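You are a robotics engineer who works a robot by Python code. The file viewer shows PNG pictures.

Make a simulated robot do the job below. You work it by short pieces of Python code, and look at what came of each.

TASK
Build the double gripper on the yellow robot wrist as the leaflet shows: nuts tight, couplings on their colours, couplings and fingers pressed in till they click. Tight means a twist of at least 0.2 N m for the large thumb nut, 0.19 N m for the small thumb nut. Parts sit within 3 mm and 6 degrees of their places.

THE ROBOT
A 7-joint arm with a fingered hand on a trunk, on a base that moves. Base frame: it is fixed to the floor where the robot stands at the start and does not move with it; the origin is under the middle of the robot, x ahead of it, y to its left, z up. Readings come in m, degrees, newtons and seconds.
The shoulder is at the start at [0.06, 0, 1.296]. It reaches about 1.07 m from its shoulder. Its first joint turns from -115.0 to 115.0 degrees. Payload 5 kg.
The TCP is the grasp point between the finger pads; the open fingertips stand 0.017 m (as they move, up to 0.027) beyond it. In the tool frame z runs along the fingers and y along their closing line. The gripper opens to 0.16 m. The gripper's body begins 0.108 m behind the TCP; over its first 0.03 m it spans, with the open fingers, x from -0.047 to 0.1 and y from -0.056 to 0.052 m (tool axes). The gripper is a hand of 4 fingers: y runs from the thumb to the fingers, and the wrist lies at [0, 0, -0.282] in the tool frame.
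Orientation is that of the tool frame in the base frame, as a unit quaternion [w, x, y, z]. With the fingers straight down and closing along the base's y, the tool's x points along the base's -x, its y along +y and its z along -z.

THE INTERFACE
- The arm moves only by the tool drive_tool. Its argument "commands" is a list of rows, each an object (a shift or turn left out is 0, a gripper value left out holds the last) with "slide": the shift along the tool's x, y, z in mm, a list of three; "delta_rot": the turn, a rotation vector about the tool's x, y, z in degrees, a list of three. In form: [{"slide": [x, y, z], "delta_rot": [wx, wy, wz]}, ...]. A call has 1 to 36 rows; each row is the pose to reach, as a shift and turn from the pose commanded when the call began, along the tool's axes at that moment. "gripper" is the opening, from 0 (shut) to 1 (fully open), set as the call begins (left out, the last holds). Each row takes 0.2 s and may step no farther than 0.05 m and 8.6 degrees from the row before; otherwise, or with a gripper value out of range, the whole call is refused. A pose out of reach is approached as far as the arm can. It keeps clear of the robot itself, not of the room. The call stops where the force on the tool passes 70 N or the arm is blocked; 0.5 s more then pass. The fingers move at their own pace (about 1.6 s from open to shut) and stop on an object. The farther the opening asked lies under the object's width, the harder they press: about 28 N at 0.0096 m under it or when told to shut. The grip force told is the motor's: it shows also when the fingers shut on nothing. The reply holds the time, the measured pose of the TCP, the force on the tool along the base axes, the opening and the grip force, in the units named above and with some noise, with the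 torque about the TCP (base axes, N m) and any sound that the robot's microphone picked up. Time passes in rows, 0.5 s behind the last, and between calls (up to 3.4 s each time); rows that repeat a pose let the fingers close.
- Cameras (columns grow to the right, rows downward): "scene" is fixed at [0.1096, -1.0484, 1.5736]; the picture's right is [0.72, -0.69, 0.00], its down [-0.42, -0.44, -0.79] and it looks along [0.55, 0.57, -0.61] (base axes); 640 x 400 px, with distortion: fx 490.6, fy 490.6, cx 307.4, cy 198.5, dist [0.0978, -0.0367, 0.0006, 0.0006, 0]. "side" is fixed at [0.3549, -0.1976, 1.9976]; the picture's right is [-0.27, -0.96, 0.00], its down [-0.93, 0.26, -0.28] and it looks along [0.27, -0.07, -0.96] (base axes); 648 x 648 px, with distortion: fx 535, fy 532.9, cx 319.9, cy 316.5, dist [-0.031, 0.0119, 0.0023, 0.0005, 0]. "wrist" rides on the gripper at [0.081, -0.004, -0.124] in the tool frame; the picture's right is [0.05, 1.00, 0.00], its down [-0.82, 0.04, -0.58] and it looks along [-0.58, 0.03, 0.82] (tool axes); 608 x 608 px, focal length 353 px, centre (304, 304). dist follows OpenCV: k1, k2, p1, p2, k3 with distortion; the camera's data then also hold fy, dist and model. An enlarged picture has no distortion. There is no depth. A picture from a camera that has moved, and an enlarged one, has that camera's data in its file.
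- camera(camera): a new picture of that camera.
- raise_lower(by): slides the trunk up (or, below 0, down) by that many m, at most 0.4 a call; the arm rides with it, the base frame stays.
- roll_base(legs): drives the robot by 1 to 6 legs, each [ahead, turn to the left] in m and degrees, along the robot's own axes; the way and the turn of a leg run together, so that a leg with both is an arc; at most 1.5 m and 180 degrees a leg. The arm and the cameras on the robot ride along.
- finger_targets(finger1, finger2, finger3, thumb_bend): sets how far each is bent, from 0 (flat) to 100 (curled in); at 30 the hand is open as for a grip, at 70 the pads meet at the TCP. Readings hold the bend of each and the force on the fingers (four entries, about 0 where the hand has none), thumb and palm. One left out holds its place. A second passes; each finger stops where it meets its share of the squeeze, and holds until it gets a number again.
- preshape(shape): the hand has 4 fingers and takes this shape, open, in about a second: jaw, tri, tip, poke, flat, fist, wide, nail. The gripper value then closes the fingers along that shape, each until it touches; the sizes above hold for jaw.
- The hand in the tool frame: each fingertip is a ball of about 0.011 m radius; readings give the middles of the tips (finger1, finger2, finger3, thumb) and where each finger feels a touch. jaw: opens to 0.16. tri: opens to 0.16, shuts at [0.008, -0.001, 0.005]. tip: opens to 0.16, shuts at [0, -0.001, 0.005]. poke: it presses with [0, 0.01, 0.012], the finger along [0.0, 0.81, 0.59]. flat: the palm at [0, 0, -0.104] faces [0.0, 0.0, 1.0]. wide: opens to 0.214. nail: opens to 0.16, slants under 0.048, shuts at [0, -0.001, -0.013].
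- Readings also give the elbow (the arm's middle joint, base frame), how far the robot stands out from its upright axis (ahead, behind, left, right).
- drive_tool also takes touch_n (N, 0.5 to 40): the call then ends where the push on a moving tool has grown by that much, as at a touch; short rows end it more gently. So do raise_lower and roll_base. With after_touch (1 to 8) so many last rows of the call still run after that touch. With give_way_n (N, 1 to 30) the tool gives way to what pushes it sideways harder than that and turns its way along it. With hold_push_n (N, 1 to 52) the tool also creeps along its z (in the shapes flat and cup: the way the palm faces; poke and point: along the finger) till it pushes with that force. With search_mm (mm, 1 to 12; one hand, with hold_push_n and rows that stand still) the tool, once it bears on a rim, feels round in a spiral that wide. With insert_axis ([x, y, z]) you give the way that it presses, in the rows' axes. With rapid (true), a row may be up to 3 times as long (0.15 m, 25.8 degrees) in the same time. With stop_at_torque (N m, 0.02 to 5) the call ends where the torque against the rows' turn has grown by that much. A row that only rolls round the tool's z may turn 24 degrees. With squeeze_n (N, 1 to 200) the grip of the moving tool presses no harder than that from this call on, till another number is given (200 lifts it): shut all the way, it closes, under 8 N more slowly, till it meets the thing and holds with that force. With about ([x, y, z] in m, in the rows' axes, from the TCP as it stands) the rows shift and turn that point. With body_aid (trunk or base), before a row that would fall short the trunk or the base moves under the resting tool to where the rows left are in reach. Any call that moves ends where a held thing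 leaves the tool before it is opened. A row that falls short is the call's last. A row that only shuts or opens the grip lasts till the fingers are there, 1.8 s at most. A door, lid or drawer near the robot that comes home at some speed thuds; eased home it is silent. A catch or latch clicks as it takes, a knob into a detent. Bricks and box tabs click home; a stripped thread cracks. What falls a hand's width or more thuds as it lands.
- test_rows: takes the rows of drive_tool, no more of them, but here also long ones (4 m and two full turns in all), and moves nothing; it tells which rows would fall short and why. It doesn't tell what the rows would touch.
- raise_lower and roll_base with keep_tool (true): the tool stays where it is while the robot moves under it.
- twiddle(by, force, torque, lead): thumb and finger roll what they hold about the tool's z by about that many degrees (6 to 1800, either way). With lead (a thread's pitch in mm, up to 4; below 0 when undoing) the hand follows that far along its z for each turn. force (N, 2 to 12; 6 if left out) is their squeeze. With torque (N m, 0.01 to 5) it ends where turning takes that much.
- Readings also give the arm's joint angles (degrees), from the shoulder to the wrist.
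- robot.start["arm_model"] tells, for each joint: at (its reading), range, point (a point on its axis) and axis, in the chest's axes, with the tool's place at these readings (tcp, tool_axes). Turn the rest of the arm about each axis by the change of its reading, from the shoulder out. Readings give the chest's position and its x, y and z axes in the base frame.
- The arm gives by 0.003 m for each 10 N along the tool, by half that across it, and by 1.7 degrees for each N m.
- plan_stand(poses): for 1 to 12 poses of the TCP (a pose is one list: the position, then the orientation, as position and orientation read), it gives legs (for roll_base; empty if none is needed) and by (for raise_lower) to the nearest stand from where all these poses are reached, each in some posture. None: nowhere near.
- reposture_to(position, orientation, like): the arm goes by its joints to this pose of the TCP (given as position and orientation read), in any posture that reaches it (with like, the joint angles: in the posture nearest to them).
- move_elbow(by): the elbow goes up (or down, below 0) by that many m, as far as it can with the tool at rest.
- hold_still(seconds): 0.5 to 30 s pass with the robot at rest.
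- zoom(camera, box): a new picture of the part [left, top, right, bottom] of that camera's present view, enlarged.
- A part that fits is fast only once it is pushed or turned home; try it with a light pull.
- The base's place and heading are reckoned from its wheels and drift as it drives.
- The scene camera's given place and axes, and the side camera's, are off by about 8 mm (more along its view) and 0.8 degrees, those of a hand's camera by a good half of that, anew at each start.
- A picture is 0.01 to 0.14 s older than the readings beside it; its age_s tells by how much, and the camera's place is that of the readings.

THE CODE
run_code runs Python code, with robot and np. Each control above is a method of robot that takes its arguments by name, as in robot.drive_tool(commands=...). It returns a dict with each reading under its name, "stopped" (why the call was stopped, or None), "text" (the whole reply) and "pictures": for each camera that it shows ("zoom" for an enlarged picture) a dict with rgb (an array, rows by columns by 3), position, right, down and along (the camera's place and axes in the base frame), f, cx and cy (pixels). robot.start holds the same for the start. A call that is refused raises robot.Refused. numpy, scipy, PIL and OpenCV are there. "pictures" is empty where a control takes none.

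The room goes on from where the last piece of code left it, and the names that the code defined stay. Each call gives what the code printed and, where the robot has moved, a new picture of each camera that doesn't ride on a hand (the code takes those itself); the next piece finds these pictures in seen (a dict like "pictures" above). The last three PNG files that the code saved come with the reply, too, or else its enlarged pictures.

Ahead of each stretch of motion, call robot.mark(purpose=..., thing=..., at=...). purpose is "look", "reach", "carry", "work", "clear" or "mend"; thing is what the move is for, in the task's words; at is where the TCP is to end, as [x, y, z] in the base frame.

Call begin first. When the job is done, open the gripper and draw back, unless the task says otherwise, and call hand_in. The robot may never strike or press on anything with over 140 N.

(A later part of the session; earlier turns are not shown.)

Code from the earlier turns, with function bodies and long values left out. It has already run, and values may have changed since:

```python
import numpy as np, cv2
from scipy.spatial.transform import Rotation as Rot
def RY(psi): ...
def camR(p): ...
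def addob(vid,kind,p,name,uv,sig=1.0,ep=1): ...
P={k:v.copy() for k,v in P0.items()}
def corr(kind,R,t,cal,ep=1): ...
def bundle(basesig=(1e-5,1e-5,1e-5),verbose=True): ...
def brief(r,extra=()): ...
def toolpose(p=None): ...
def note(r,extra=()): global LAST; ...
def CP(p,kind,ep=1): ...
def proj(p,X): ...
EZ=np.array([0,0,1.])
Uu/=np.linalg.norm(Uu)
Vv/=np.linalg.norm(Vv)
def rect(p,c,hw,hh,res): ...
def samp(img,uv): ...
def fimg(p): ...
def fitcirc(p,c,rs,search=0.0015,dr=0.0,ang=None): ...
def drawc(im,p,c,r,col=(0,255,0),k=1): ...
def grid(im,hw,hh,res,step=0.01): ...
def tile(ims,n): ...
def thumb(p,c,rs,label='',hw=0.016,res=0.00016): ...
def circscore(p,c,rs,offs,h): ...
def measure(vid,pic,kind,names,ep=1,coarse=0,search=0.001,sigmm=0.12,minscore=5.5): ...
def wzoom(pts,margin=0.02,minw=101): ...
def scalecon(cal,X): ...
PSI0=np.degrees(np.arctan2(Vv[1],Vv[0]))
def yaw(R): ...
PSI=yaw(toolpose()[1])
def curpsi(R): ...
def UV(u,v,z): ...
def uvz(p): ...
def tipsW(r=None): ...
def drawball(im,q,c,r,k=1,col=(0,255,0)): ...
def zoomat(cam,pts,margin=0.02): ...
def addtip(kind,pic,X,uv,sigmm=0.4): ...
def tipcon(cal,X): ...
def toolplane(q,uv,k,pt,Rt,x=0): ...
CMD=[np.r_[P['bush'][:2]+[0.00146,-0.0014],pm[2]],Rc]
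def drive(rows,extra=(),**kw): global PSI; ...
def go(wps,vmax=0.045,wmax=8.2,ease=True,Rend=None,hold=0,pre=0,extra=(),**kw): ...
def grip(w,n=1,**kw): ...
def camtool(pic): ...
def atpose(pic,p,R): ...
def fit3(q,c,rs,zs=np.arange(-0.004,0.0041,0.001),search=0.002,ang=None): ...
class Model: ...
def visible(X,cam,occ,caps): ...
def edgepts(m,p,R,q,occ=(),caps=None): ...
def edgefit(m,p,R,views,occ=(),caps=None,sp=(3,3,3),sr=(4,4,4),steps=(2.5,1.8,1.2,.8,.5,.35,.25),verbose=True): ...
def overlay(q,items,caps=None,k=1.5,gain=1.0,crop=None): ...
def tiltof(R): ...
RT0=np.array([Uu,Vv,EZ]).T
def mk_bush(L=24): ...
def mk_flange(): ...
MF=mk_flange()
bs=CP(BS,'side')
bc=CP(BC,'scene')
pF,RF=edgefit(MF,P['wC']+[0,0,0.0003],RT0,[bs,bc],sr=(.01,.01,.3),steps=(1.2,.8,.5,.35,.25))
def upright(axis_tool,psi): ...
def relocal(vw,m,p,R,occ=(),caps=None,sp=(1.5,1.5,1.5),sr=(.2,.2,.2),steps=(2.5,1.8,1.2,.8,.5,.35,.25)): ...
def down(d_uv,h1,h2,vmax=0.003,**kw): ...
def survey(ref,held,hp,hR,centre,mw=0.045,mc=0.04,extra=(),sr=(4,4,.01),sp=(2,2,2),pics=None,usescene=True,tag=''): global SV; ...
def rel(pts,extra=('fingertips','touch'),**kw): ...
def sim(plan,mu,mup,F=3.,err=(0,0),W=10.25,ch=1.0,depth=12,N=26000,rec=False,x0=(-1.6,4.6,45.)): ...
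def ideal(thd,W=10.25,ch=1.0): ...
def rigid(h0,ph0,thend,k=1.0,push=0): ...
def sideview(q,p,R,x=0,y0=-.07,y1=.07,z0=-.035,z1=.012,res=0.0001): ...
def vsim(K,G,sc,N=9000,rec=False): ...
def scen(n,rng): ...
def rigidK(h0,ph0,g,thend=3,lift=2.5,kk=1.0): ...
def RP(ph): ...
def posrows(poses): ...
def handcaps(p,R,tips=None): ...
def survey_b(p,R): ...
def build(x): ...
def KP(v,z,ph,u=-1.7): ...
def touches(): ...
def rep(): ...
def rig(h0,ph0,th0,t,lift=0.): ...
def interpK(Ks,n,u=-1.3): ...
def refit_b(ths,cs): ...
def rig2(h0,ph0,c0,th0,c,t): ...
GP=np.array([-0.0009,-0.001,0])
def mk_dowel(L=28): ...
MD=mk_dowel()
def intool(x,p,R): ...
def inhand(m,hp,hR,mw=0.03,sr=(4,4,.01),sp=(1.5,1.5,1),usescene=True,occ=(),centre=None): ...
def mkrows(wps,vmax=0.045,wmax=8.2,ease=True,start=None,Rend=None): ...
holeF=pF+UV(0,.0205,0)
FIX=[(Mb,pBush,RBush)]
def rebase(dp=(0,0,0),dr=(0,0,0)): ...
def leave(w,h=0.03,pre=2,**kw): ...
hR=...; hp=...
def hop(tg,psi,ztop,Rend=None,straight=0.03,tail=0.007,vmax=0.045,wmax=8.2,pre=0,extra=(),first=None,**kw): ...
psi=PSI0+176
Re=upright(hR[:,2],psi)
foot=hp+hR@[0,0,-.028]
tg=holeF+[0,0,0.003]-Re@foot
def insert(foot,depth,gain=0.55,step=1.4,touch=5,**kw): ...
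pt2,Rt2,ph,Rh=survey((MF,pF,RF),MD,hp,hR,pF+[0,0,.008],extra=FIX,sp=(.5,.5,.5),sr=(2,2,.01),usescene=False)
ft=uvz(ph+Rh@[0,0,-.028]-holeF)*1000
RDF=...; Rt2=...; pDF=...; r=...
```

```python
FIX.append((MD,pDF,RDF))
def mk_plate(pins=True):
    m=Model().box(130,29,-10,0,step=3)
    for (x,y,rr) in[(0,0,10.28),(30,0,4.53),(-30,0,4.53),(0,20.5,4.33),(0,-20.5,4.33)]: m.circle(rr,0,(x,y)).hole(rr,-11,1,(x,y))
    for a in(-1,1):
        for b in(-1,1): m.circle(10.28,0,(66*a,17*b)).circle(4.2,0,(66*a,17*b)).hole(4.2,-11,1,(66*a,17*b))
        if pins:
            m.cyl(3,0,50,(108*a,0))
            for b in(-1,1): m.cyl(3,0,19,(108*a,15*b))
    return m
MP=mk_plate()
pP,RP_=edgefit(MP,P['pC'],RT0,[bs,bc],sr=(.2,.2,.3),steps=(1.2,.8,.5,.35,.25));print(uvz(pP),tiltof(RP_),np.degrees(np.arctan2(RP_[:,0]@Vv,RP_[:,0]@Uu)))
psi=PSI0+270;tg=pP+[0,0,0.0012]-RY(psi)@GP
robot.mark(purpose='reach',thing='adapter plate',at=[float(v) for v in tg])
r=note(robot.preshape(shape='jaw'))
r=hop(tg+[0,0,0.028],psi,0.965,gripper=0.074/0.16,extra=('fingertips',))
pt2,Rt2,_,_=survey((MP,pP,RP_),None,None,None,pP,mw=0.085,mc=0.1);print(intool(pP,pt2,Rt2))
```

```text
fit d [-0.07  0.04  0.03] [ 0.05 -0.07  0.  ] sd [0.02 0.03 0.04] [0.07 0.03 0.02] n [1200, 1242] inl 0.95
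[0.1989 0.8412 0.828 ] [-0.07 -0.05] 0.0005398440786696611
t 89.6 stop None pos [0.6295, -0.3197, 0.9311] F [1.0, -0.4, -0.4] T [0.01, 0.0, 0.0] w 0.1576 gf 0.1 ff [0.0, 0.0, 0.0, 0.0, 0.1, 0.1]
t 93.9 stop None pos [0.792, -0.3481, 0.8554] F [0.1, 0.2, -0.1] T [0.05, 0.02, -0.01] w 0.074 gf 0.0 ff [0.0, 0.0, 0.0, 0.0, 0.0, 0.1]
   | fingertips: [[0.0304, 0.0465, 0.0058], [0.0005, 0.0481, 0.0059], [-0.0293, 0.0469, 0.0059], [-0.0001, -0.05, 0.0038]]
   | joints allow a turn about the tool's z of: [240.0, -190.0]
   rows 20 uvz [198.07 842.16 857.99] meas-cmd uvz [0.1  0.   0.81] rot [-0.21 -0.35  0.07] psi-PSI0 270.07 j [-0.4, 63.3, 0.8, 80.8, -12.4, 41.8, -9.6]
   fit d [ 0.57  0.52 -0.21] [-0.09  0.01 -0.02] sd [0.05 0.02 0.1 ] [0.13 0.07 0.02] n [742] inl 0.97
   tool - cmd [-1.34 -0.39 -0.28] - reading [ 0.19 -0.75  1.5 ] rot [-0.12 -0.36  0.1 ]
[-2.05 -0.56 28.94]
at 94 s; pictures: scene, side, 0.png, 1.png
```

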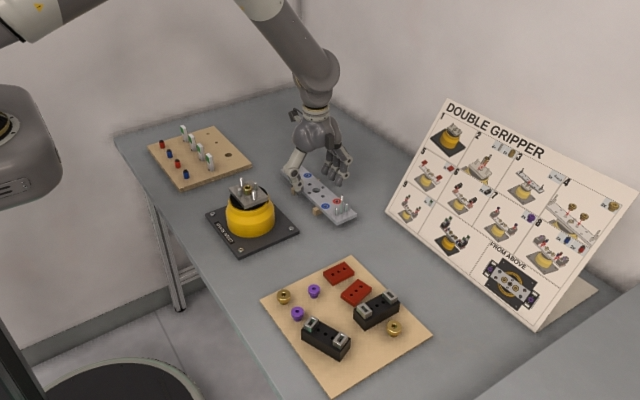

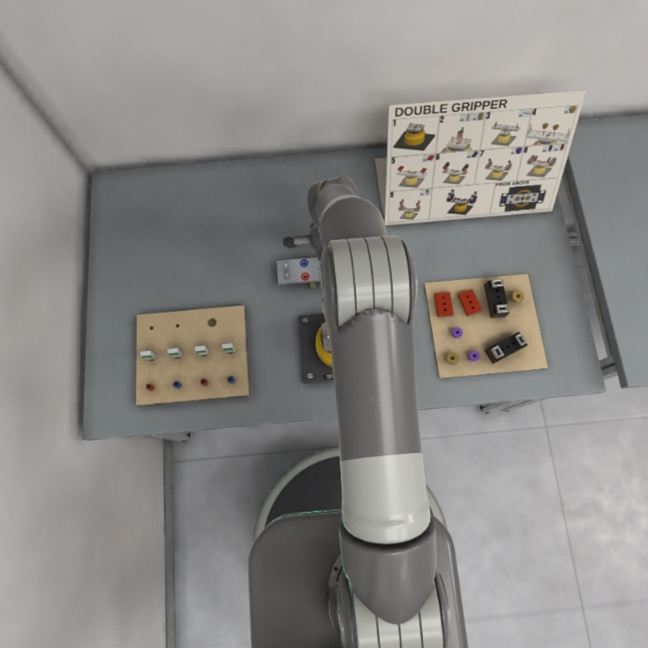

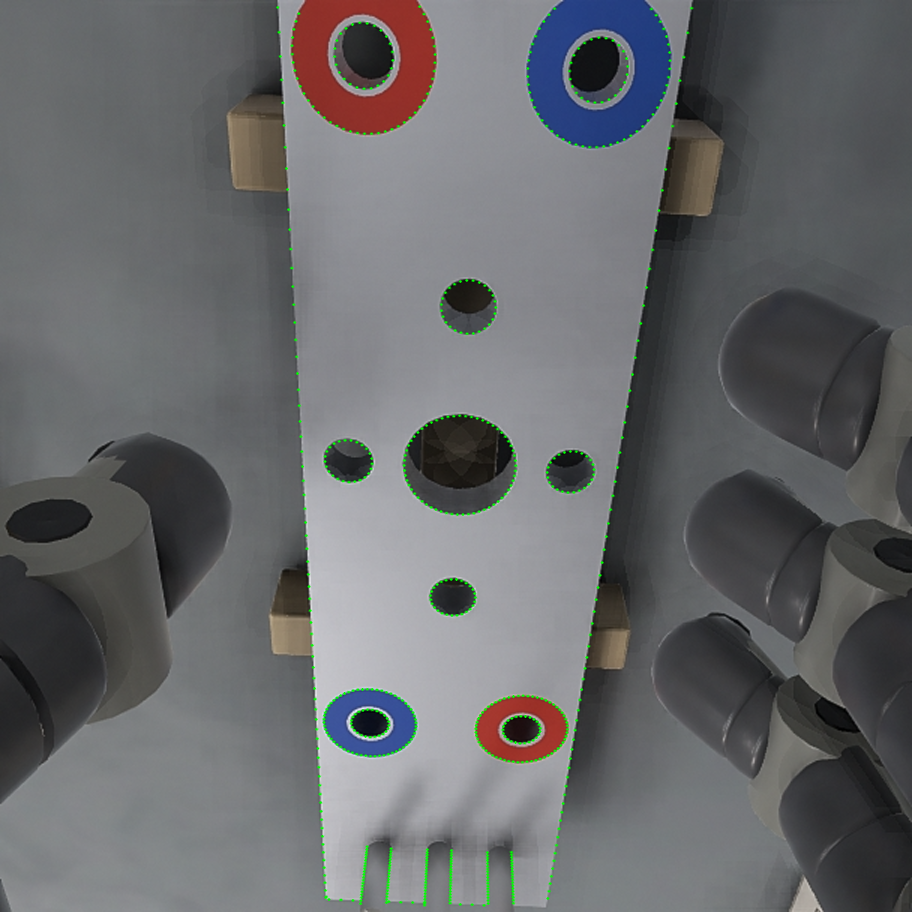

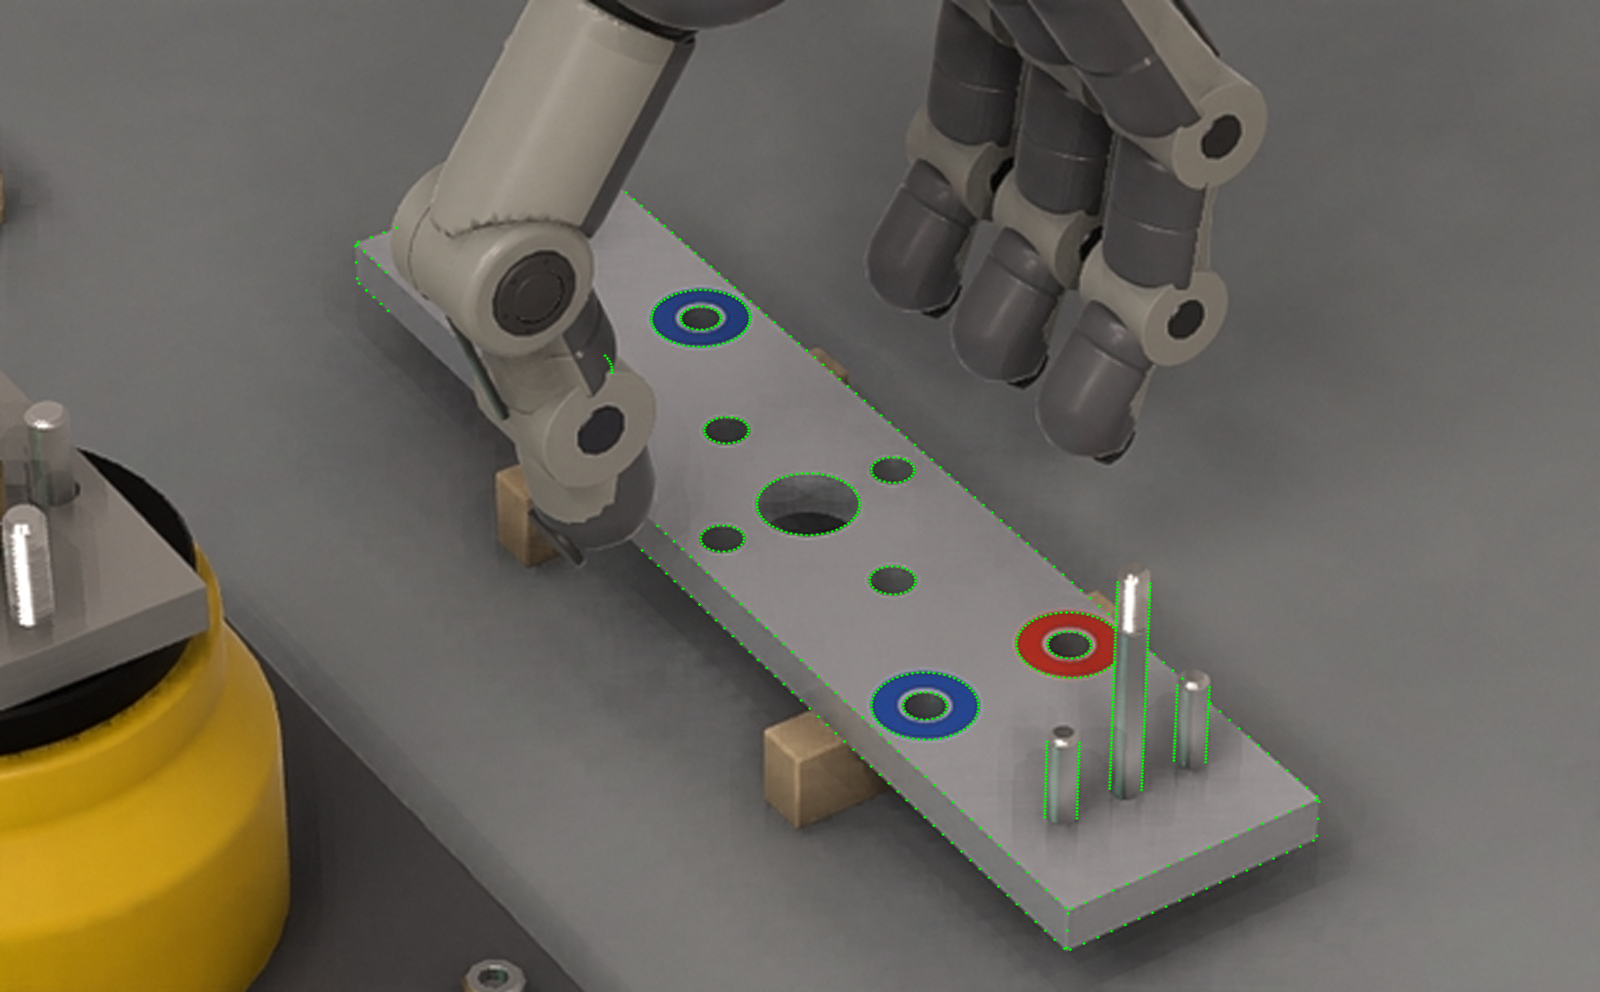

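```python
tg=pP+[0,0,0.0004]-RY(psi)@GP-0.5*(pt2-CMD[0])
r=go([(tg,psi)],vmax=0.008,touch_n=4,gripper=0.070/0.16,extra=('fingertips','touch'))
pt2,Rt2,_,_=survey((MP,pP,RP_),None,None,None,pP,mw=0.075,mc=0.1);e=intool(pP,pt2,Rt2);print(e)
if abs(e[0]+0.9)<2 and abs(e[1]+1)<2 and -1<e[2]<1.3 and not r['stopped']:
    r=grip(0.04,squeeze_n=24,n=3)
    robot.mark(purpose='carry',thing='adapter plate',at=[float(v) for v in pF+[0,0,.011]])
    r=go([(CMD[0]+[0,0,0.03],PSI)],vmax=0.008,hold=1,extra=('fingertips','touch','mean'))
    hp,hR=inhand(MP,Rt2.T@(pP-pt2),Rt2.T@RP_,mw=0.075,sr=(3,2,2),sp=(1.5,1.5,1.5))
```

```text
t 95.6 stop None pos [0.7913, -0.3504, 0.8274] F [0.6, 0.3, -0.2] T [-0.03, 0.02, 0.02] w 0.0694 gf 0.0 ff [0.1, 0.1, 0.1, 0.0, 0.0, 0.0]
   | fingertips: [[0.0299, 0.0444, 0.0058], [0.0002, 0.0446, 0.0056], [-0.0302, 0.045, 0.0068], [0.0005, -0.0473, 0.0045]]
   | joints allow a turn about the tool's z of: [230.0, -190.0]
   rows 6 uvz [199.47 840.48 827.54] meas-cmd uvz [ 0.84 -1.86 -0.97] rot [-0.23 -0.25  0.07] psi-PSI0 270.06 j [-0.3, 66.8, 0.8, 78.8, -12.0, 40.1, -9.1]
   fit d [1.11 0.49 0.32] [-0.1   0.07 -0.01] sd [0.05 0.02 0.09] [0.12 0.06 0.02] n [678] inl 0.91
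   tool - cmd [-1.01 -0.54 -0.47] - reading [-1.21 -0.45  0.63] rot [-0.13 -0.32  0.07]
[-1.24 -0.66  0.07]
t 97.0 stop None pos [0.7912, -0.3505, 0.8271] F [-1.3, 0.3, 0.9] T [0.0, -0.06, 0.0] w 0.0527 gf 23.8 ff [7.5, 7.4, 6.8, 0.0, 22.8, 0.0]
   | mean force: [-0.4, 0.13, -0.06]
   | fingertips: [[0.03, 0.0371, 0.0066], [-0.0005, 0.0369, 0.007], [-0.0306, 0.0368, 0.0065], [-0.0002, -0.0395, 0.0043]]
   | touch: [[0.0298, 0.0291, 0.0056], [0.001, 0.0292, 0.0053], [-0.0302, 0.0286, 0.0057], [0.0, -0.0292, 0.0031]]
   | joints allow a turn about the tool's z of: [230.0, -190.0]
   rows 3 uvz [198.9  841.92 827.99] meas-cmd uvz [ 0.26 -0.43 -0.52] rot [-0.08 -0.35  0.23] psi-PSI0 270.23 j [-0.3, 66.8, 0.8, 78.9, -12.0, 39.9, -9.1]
t 98.5 stop None pos [0.7907, -0.3504, 0.8565] F [-0.3, -0.5, -3.6] T [0.02, 0.02, 0.0] w 0.0531 gf 23.9 ff [7.6, 7.4, 7.0, 0.0, 22.0, 0.1]
   | fingertips: [[0.03, 0.0371, 0.0066], [-0.0005, 0.0369, 0.007], [-0.0306, 0.0368, 0.0065], [-0.0002, -0.0395, 0.0043]]
   | touch: [[0.0304, 0.0293, 0.0059], [0.0005, 0.0289, 0.0066], [-0.0296, 0.0288, 0.0059], [0.0002, -0.0289, 0.004]]
   | joints allow a turn about the tool's z of: [240.0, -190.0]
   rows 7 uvz [199.91 841.19 858.4 ] meas-cmd uvz [ 1.27 -1.15 -0.11] rot [-0.19 -0.36  0.12] psi-PSI0 270.12 j [-0.3, 63.2, 0.8, 80.9, -12.4, 41.8, -9.7]
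   fit d [-0.04  0.33 -0.04] [-0.43 -0.14  0.08] sd [0.05 0.02 0.1 ] [0.14 0.07 0.02] n [646] inl 0.88
   fit d [-0.49 -0.28 -0.06] [ 0.    0.01 -0.01] sd [0.4  0.29 0.36] [0.01 0.01 0.01] n [871] inl 0.93
   fit d [-0.03  0.33 -0.01] [ 0.12  0.06 -0.01] sd [0.03 0.02 0.03] [0.08 0.03 0.02] n [647, 865] inl 0.93
   fit d [-0.23  0.18 -0.22] [ 0.  0. -0.] sd [0.39 0.28 0.36] [0.01 0.01 0.01] n [862] inl 0.96
   fit d [-0.04  0.33 -0.  ] [0.01 0.01 0.  ] sd [0.03 0.02 0.03] [0.08 0.03 0.02] n [647, 865] inl 0.93
   in tool [-1.2  -0.33  0.08] axis in tool deg [-0.18  0.13] tilt uv [-0.18  0.32]
at 99 s; pictures: scene, side, 0.png, 1.png
```

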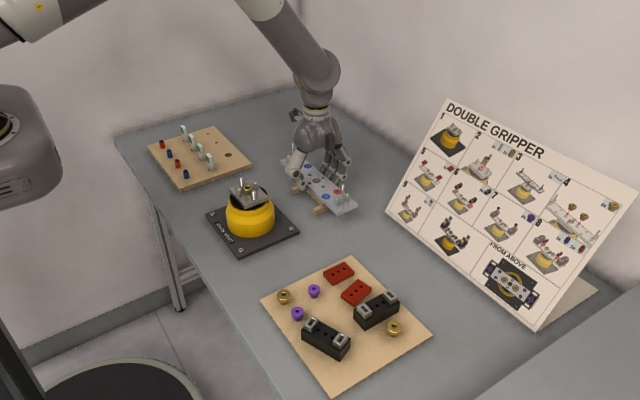

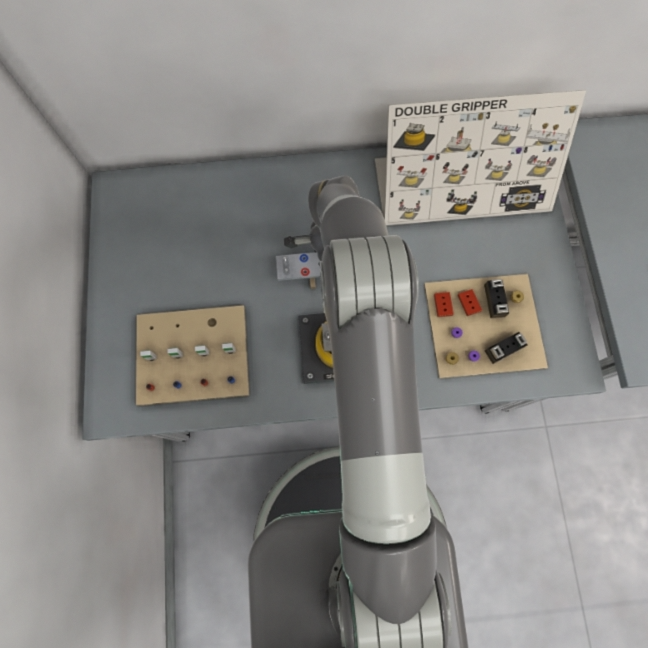

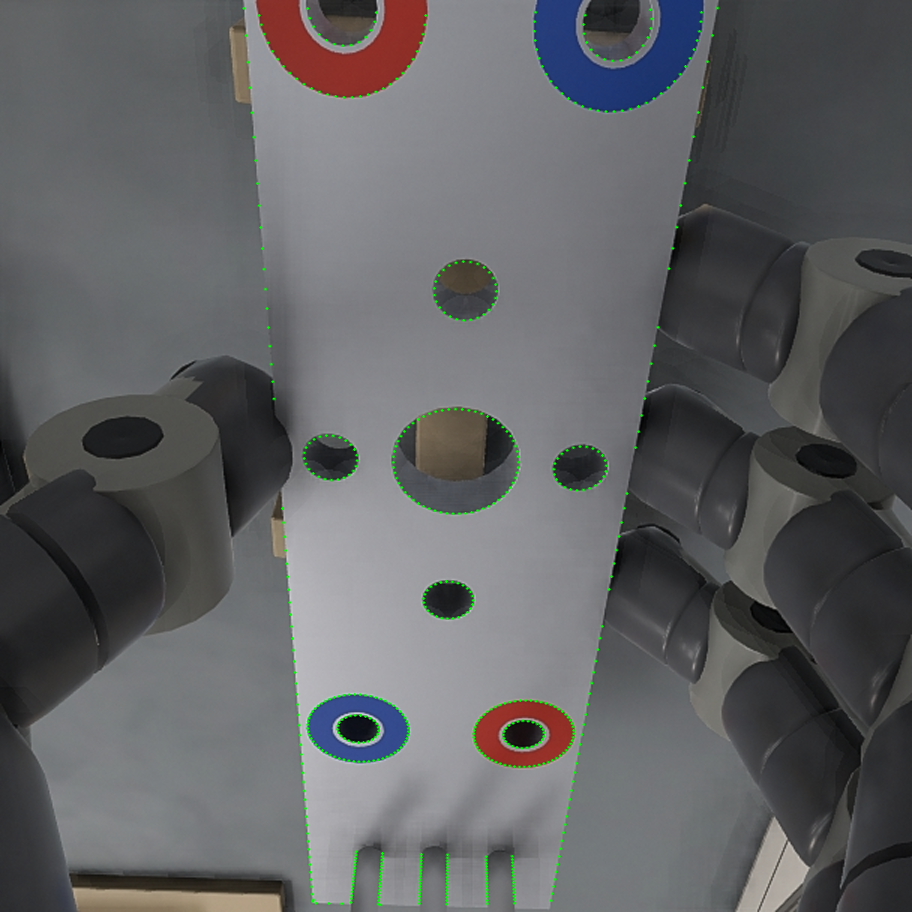

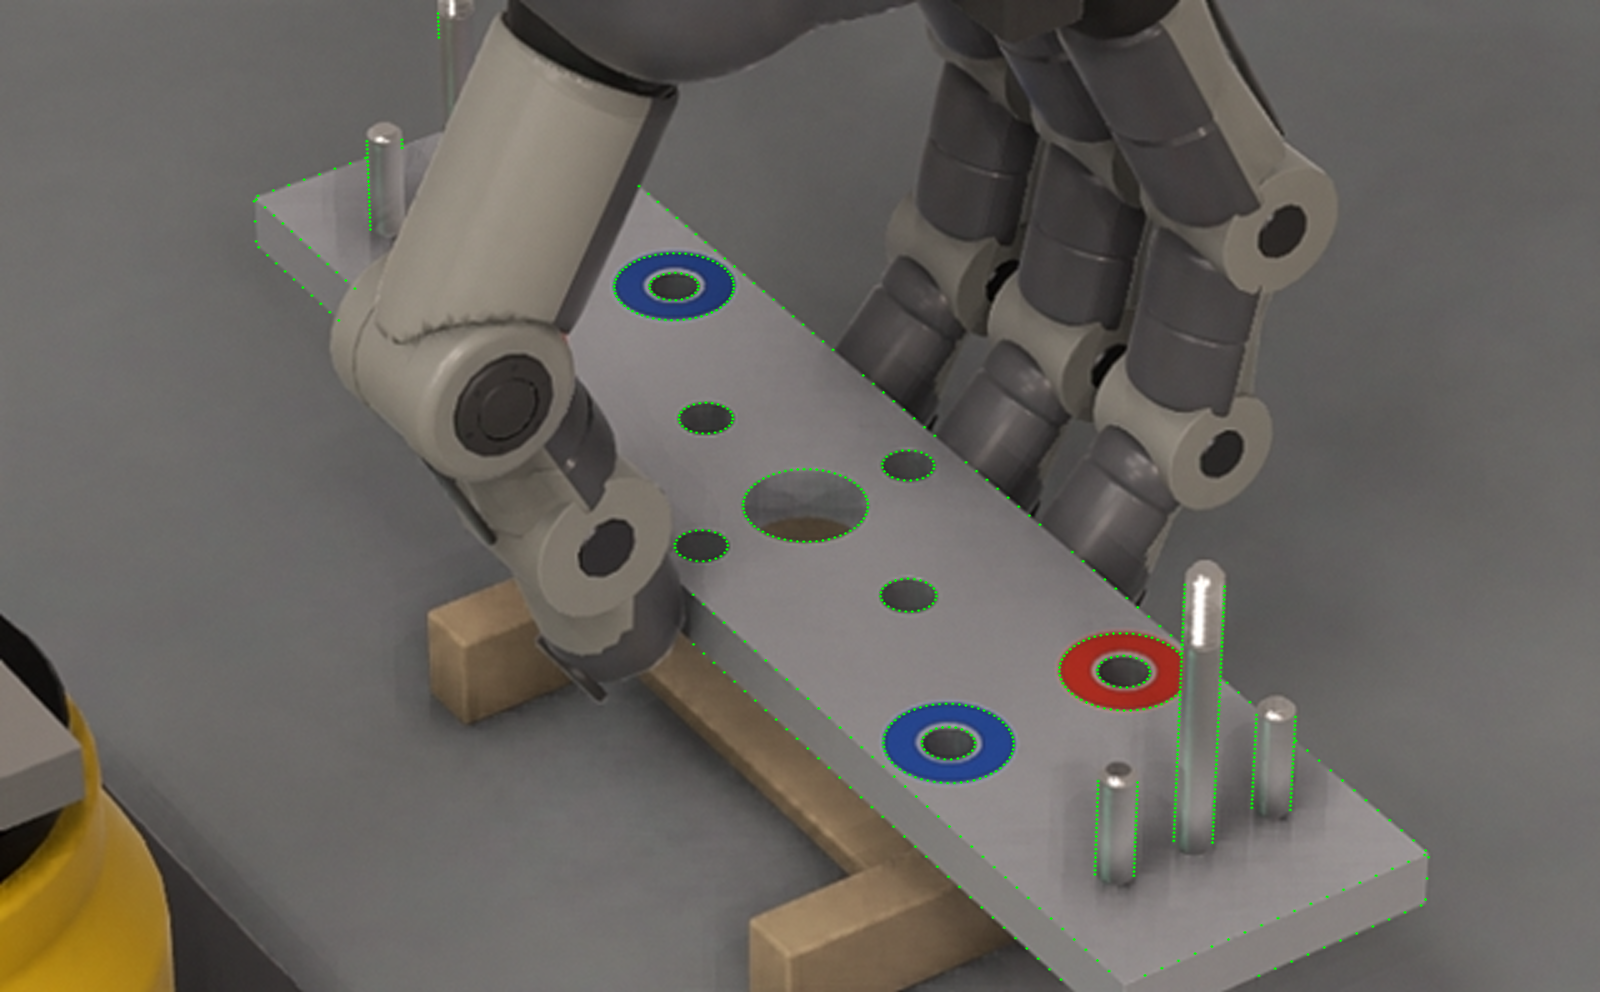

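```python
import inspect
print(hp,hR, uvz(CMD[0]), PSI-PSI0)
```

```text
[-0.0012 -0.0003  0.0001] [[-1.      0.     -0.0032]
 [ 0.      1.      0.0022]
 [ 0.0032  0.0022 -1.    ]] [0.1986 0.8423 0.8585] 269.9999869471969
at 99 s; pictures: none, as the robot has not moved
```

```python
Rt=RF@hR.T
print(np.degrees(Rot.from_matrix(RF@RT0.T).as_rotvec()), np.degrees(Rot.from_matrix(Rt@CMD[1].T).as_rotvec()))
tg=pF+[0,0,0.010+0.022+0.003]-Rt@hp
robot.mark(purpose='carry',thing='adapter plate',at=[float(x) for x in pF+[0,0,0.010]-Rt@hp])
r=hop(tg,PSI,0.972,Rend=Rt,touch_n=None) if False else hop(tg,PSI,0.972,Rend=Rt)
print(FIX)
pt,Rt2,ph,Rh=survey((MF,pF,RF),MP,hp,hR,pF+[0,0,0.02],mw=0.09,mc=0.14,extra=FIX,sr=(1,1,1))
print('plate rel',uvz(ph-pF)*1000)
```

```text
[-0.0002  0.0002 -0.0233] [-0.2018 -0.0904 -0.0237]
t 101.4 stop None pos [0.6083, -0.3132, 0.9336] F [-0.2, 0.9, -4.1] T [-0.02, 0.02, 0.02] w 0.0531 gf 24.2 ff [7.7, 7.4, 7.1, 0.0, 22.2, 0.0]
   | touch: [[0.0306, 0.0287, 0.0055], [0.0008, 0.0292, 0.0063], [-0.0302, 0.0294, 0.0057], [-0.0004, -0.0297, 0.0041]]
   | joints allow a turn about the tool's z of: [250.0, -210.0]
   rows 13 uvz [197.87 654.38 932.77] meas-cmd uvz [-0.07 -2.02 -2.43] rot [-0.04 -0.    0.07] psi-PSI0 270.05 j [-0.4, 38.4, 0.6, 122.6, -7.4, 21.7, -3.5]
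[(<Model object at 0x7ffadcc6e6c0>, array([ 0.6079, -0.3166,  0.9141]), array([[-0.184 ,  0.9829,  0.    ],
       [-0.9829, -0.184 ,  0.    ],
       [ 0.    ,  0.    ,  1.    ]])), (<Model object at 0x7ffada62c750>, array([ 0.5877, -0.313 ,  0.9185]), array([[-0.184 ,  0.9828, -0.0142],
       [-0.9829, -0.184 , -0.001 ],
       [-0.0036,  0.0138,  0.9999]])), (<Model object at 0x7ffada62c750>, array([ 0.6283, -0.3203,  0.9187]), array([[-0.184 ,  0.9829,  0.0019],
       [-0.9829, -0.184 , -0.005 ],
       [-0.0045, -0.0028,  1.    ]]))]
   fit d [-0.01  0.72  0.06] [-0.    0.   -0.01] sd [0.61 0.23 1.38] [0.2 0.2 0.2] n [10] inl 0.9
   tool - cmd [-0.99 -1.16 -0.45] - reading [ 1.01 -0.3   1.14] rot [-0.04 -0.    0.08]
   fit d [ 0.17 -0.01 -0.65] [-0.16 -0.26  0.06] sd [0.03 0.02 0.05] [0.12 0.04 0.02] n [768, 904] inl 0.61
   in tool [-1.36 -0.34  0.73] tilt uv [-0.26  0.2 ] yaw 0.11
plate rel [-0.8177 -1.161  33.9011]
at 101 s; pictures: scene, side, 0.png, 1.png
```

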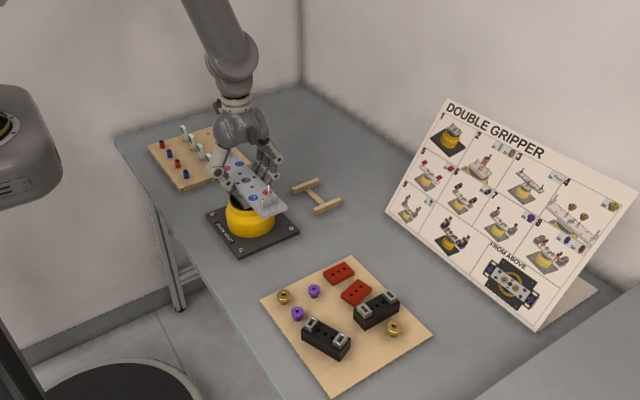

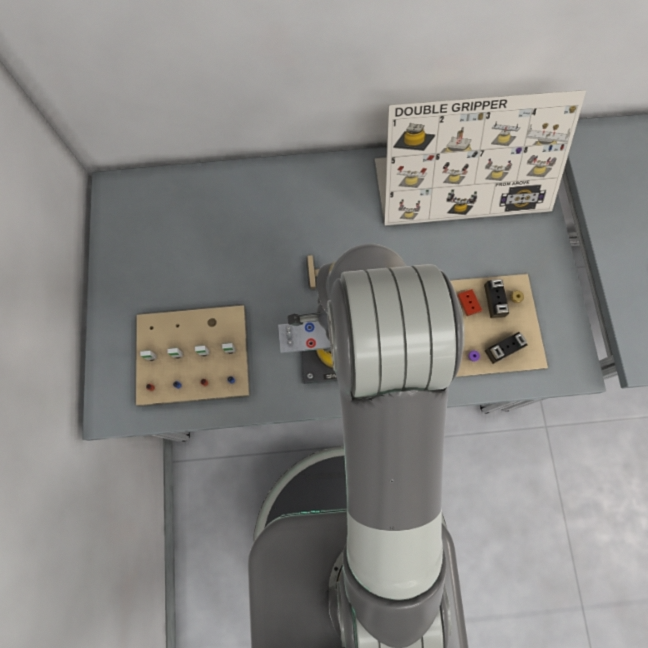

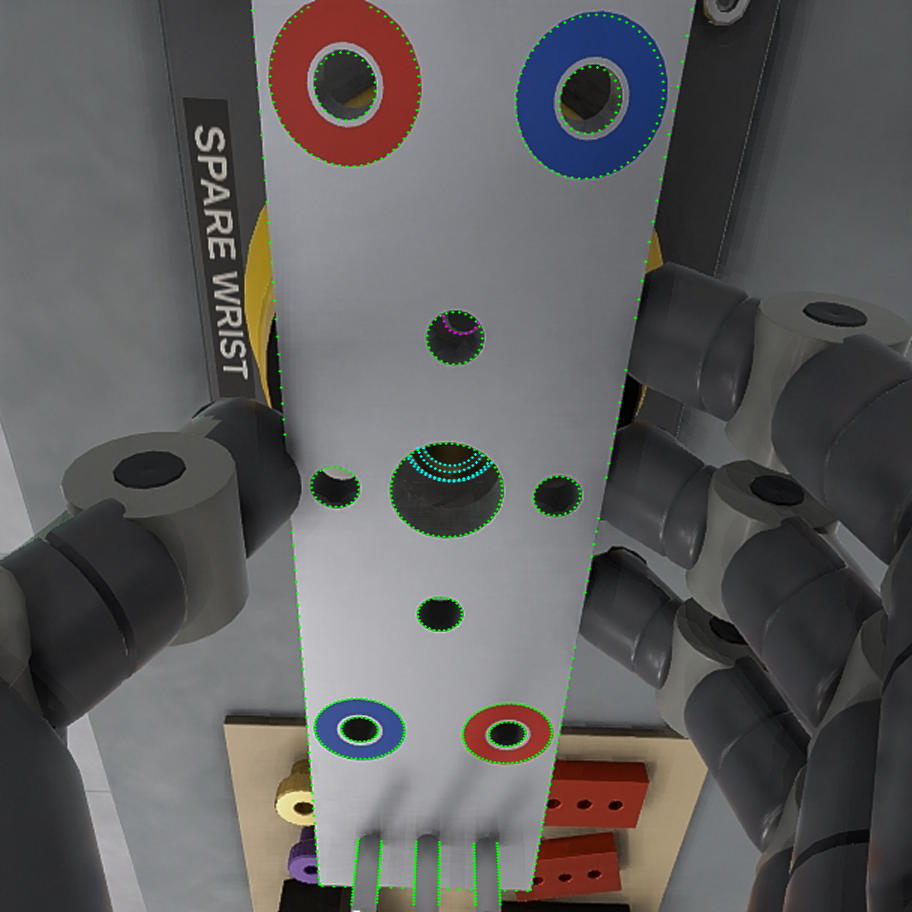

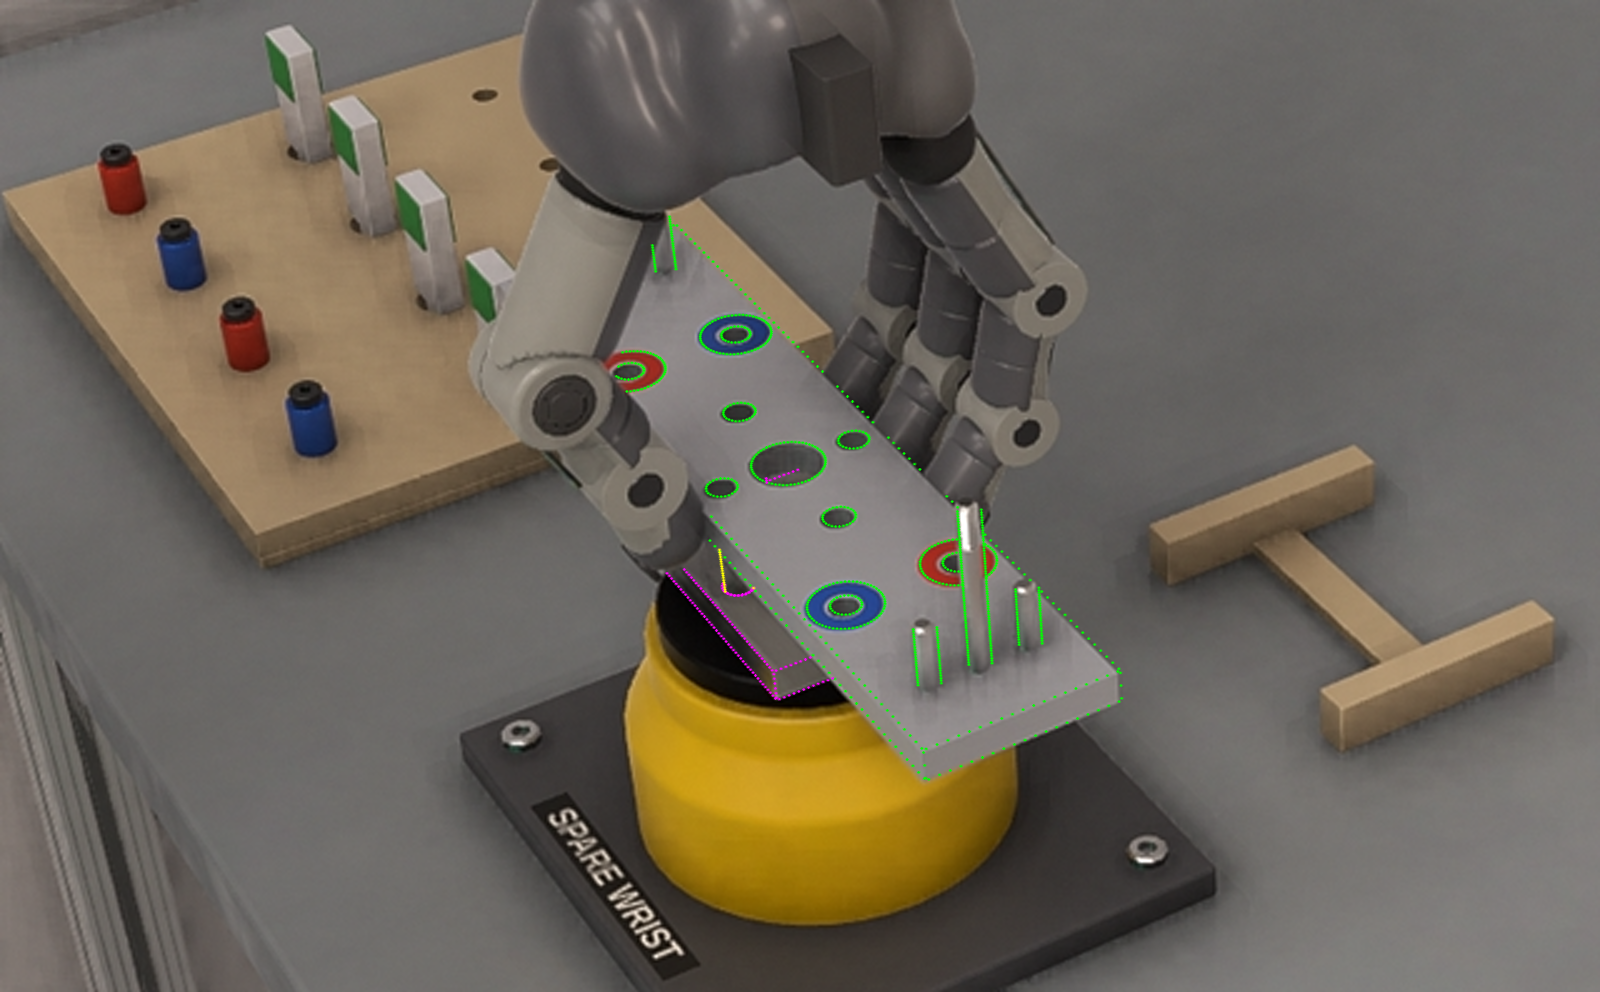

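```python
r=insert((-0.8,-1.15,1.9),22.5,gain=0.7,step=1.8,touch=8)
print(r['text'])
```

```text
t 104.7 stop None pos [0.6097, -0.3149, 0.9103] F [1.0, -0.1, -3.0] T [-0.04, -0.04, -0.05] w 0.053 gf 23.6 ff [8.0, 7.5, 7.4, 0.0, 21.6, 0.0]
   | fingertips: [[0.03, 0.0371, 0.0066], [-0.0005, 0.0369, 0.007], [-0.0306, 0.0368, 0.0065], [0.0008, -0.0375, 0.0041]]
   | touch: [[0.0301, 0.0284, 0.0056], [0.0001, 0.029, 0.0068], [-0.0295, 0.0284, 0.0058], [-0.0003, -0.0288, 0.0044]]
   | joints allow a turn about the tool's z of: [250.0, -220.0]
   rows 15 uvz [197.62 655.91 909.9 ] meas-cmd uvz [-0.87 -1.29 -0.89] rot [ 0.08 -0.09  0.09] psi-PSI0 270.07 j [-0.6, 41.8, 0.5, 121.5, -6.7, 19.0, -2.7]
   cmd moved [  0.56   0.81 -24.4 ] reading uvz [197.3 657.2 910.3]
time: 104.7
position: [0.6097, -0.3149, 0.9103]
orientation: [0.003, 0.77, 0.638, 0.0]
ft_force: [1.0, -0.1, -3.0]
ft_torque: [-0.04, -0.04, -0.05]
grip_width: 0.053
grip_force: 23.6
shape: jaw
bend: [57.0, 57.0, 57.0, 57.0]
finger forces: [8.0, 7.5, 7.4, 0.0, 21.6, 0.0]
fingertips: [[0.03, 0.0371, 0.0066], [-0.0005, 0.0369, 0.007], [-0.0306, 0.0368, 0.0065], [0.0008, -0.0375, 0.0041]]
touch: [[0.0301, 0.0284, 0.0056], [0.0001, 0.029, 0.0068], [-0.0295, 0.0284, 0.0058], [-0.0003, -0.0288, 0.0044]]
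joint angles: [-0.6, 41.8, 0.5, 121.5, -6.7, 19.0, -2.7]
elbow: [0.4579, -0.2894, 1.5568]
joints allow a turn about the tool's z of: [250.0, -220.0]
trunk travel left (down, up): [-0.905, 0.085]
robot x, y, heading: [0.1171, -0.2239, -11.7]
stands out: [0.581, 0.302, 0.345, 0.345]
chest position: [0.1184, -0.2239, 1.2951]
chest axes: [[0.9804, -0.1969, -0.0003], [0.1969, 0.9804, -0.0001], [0.0004, 0.0, 1.0]]
at 105 s; pictures: scene, side
```

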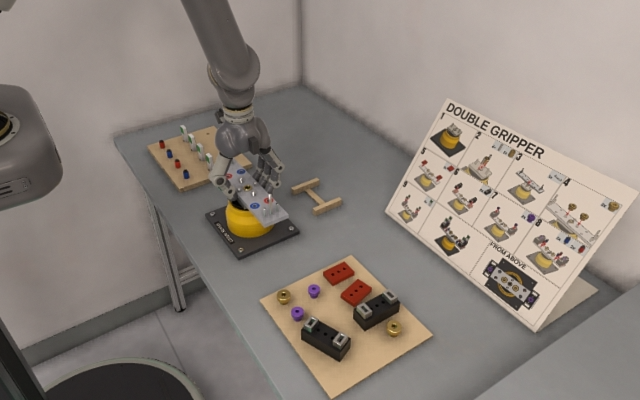

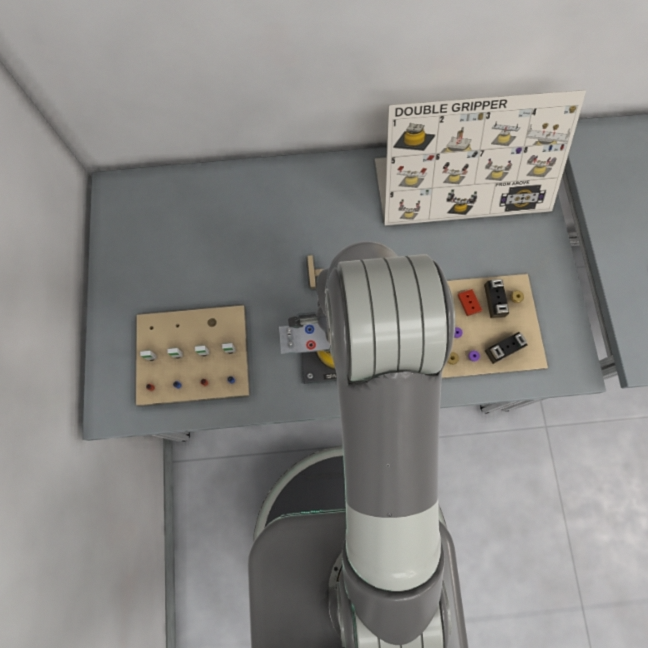

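```python
pt,Rt2,ph,Rh=survey((MF,pF,RF),MP,hp,hR,pF+[0,0,0.01],mw=0.09,mc=0.14,extra=FIX,sr=(1,1,1))
print('plate rel',uvz(ph-pF)*1000)
```

```text
fit d [ 1.09  0.78 -0.67] [-0.05 -0.01  0.16] sd [0.36 0.07 0.5 ] [0.18 0.19 0.09] n [128] inl 0.62
   tool - cmd [-1.66 -0.77  0.82] - reading [-0.51 -0.8   1.31] rot [ 0.13 -0.08 -0.06]
   fit d [-0.05  0.2  -0.3 ] [-0.39 -0.11 -0.01] sd [0.04 0.02 0.06] [0.11 0.05 0.02] n [741, 787] inl 0.83
   in tool [-1.15 -0.14  0.37] tilt uv [-0.2   0.26] yaw -0.09
plate rel [-1.1432  0.2319 11.1283]
at 105 s; pictures: 0.png, 1.png
```

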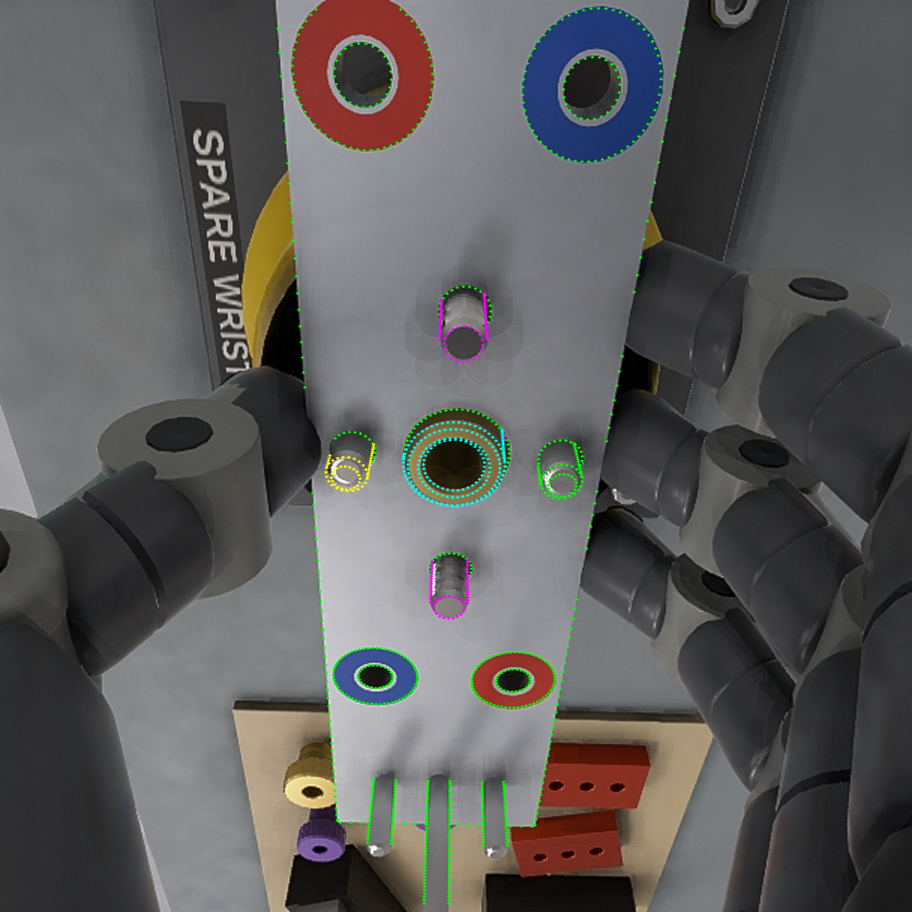

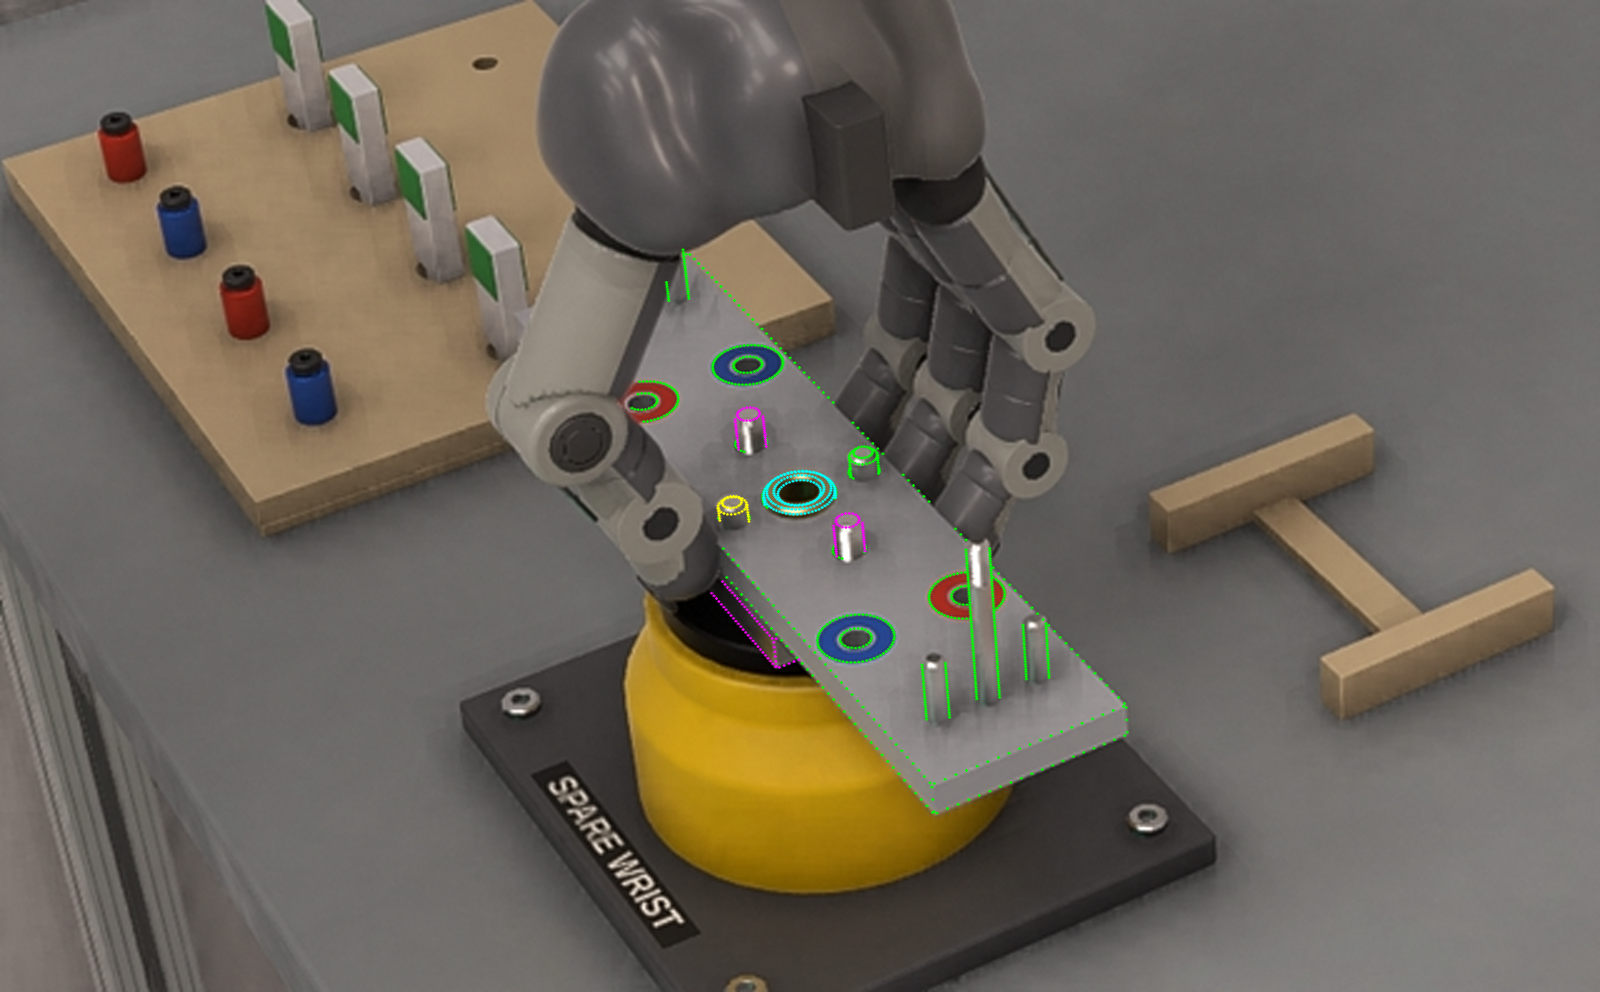

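```python
r=rel([(0.4,0,-0.8),(0.6,-0.1,-1.6),(0.6,-0.1,-2.4),(0.6,-0.1,-3.0)],touch_n=6)
pt,Rt2,ph,Rh=survey((MF,pF,RF),MP,hp,hR,pF+[0,0,0.01],mw=0.09,mc=0.14,extra=FIX,sr=(1,1,1))
print('plate rel',uvz(ph-pF)*1000)
```

```text
t 106.1 stop stopped in row 4: the force on the tool changed by as much as was asked; the commanded pose now lies on the row's line, as far along as the tool got pos [0.6085, -0.3164, 0.9093] F [0.9, 0.6, -1.4] T [-0.06, -0.05, -0.04] w 0.0525 gf 23.6 ff [7.6, 7.4, 7.7, 0.1, 21.7, 0.0]
   | fingertips: [[0.03, 0.0371, 0.0066], [0.0, 0.0354, 0.0055], [-0.0306, 0.0368, 0.0065], [0.0008, -0.0375, 0.0041]]
   | touch: [[0.0301, 0.0294, 0.0056], [-0.0004, 0.0279, 0.0053], [-0.03, 0.029, 0.0073], [0.0003, -0.0295, 0.0045]]
   | joints allow a turn about the tool's z of: [250.0, -220.0]
   | stopped in row 4: the force on the tool changed by as much as was asked; the commanded pose now lies on the row's line, as far along as the tool got
   rows 4 uvz [198.29 657.39 909.34] meas-cmd uvz [-0.71  0.25 -0.21] rot [ 0.16 -0.04  0.11] psi-PSI0 270.09 j [-0.4, 42.0, 0.5, 121.4, -6.7, 18.9, -2.8]
   cmd moved [ 0.51 -0.06 -1.25] reading uvz [199.  656.3 909.3]
   fit d [ 1.22 -0.05 -1.01] [-0.04  0.01  0.15] sd [0.36 0.07 0.51] [0.19 0.19 0.09] n [118] inl 0.68
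   tool - cmd [-1.2  -0.36  1.28] - reading [-1.24  0.46  1.53] rot [ 0.21 -0.05 -0.04]
   fit d [-0.01  0.24 -0.34] [-0.5  -0.06 -0.07] sd [0.04 0.02 0.06] [0.11 0.05 0.02] n [736, 804] inl 0.81
   in tool [-1.19 -0.09  0.42] tilt uv [-0.11  0.3 ] yaw -0.13
plate rel [-0.1351  0.6358 10.2995]
at 106 s; pictures: scene, side, 0.png, 1.png
```

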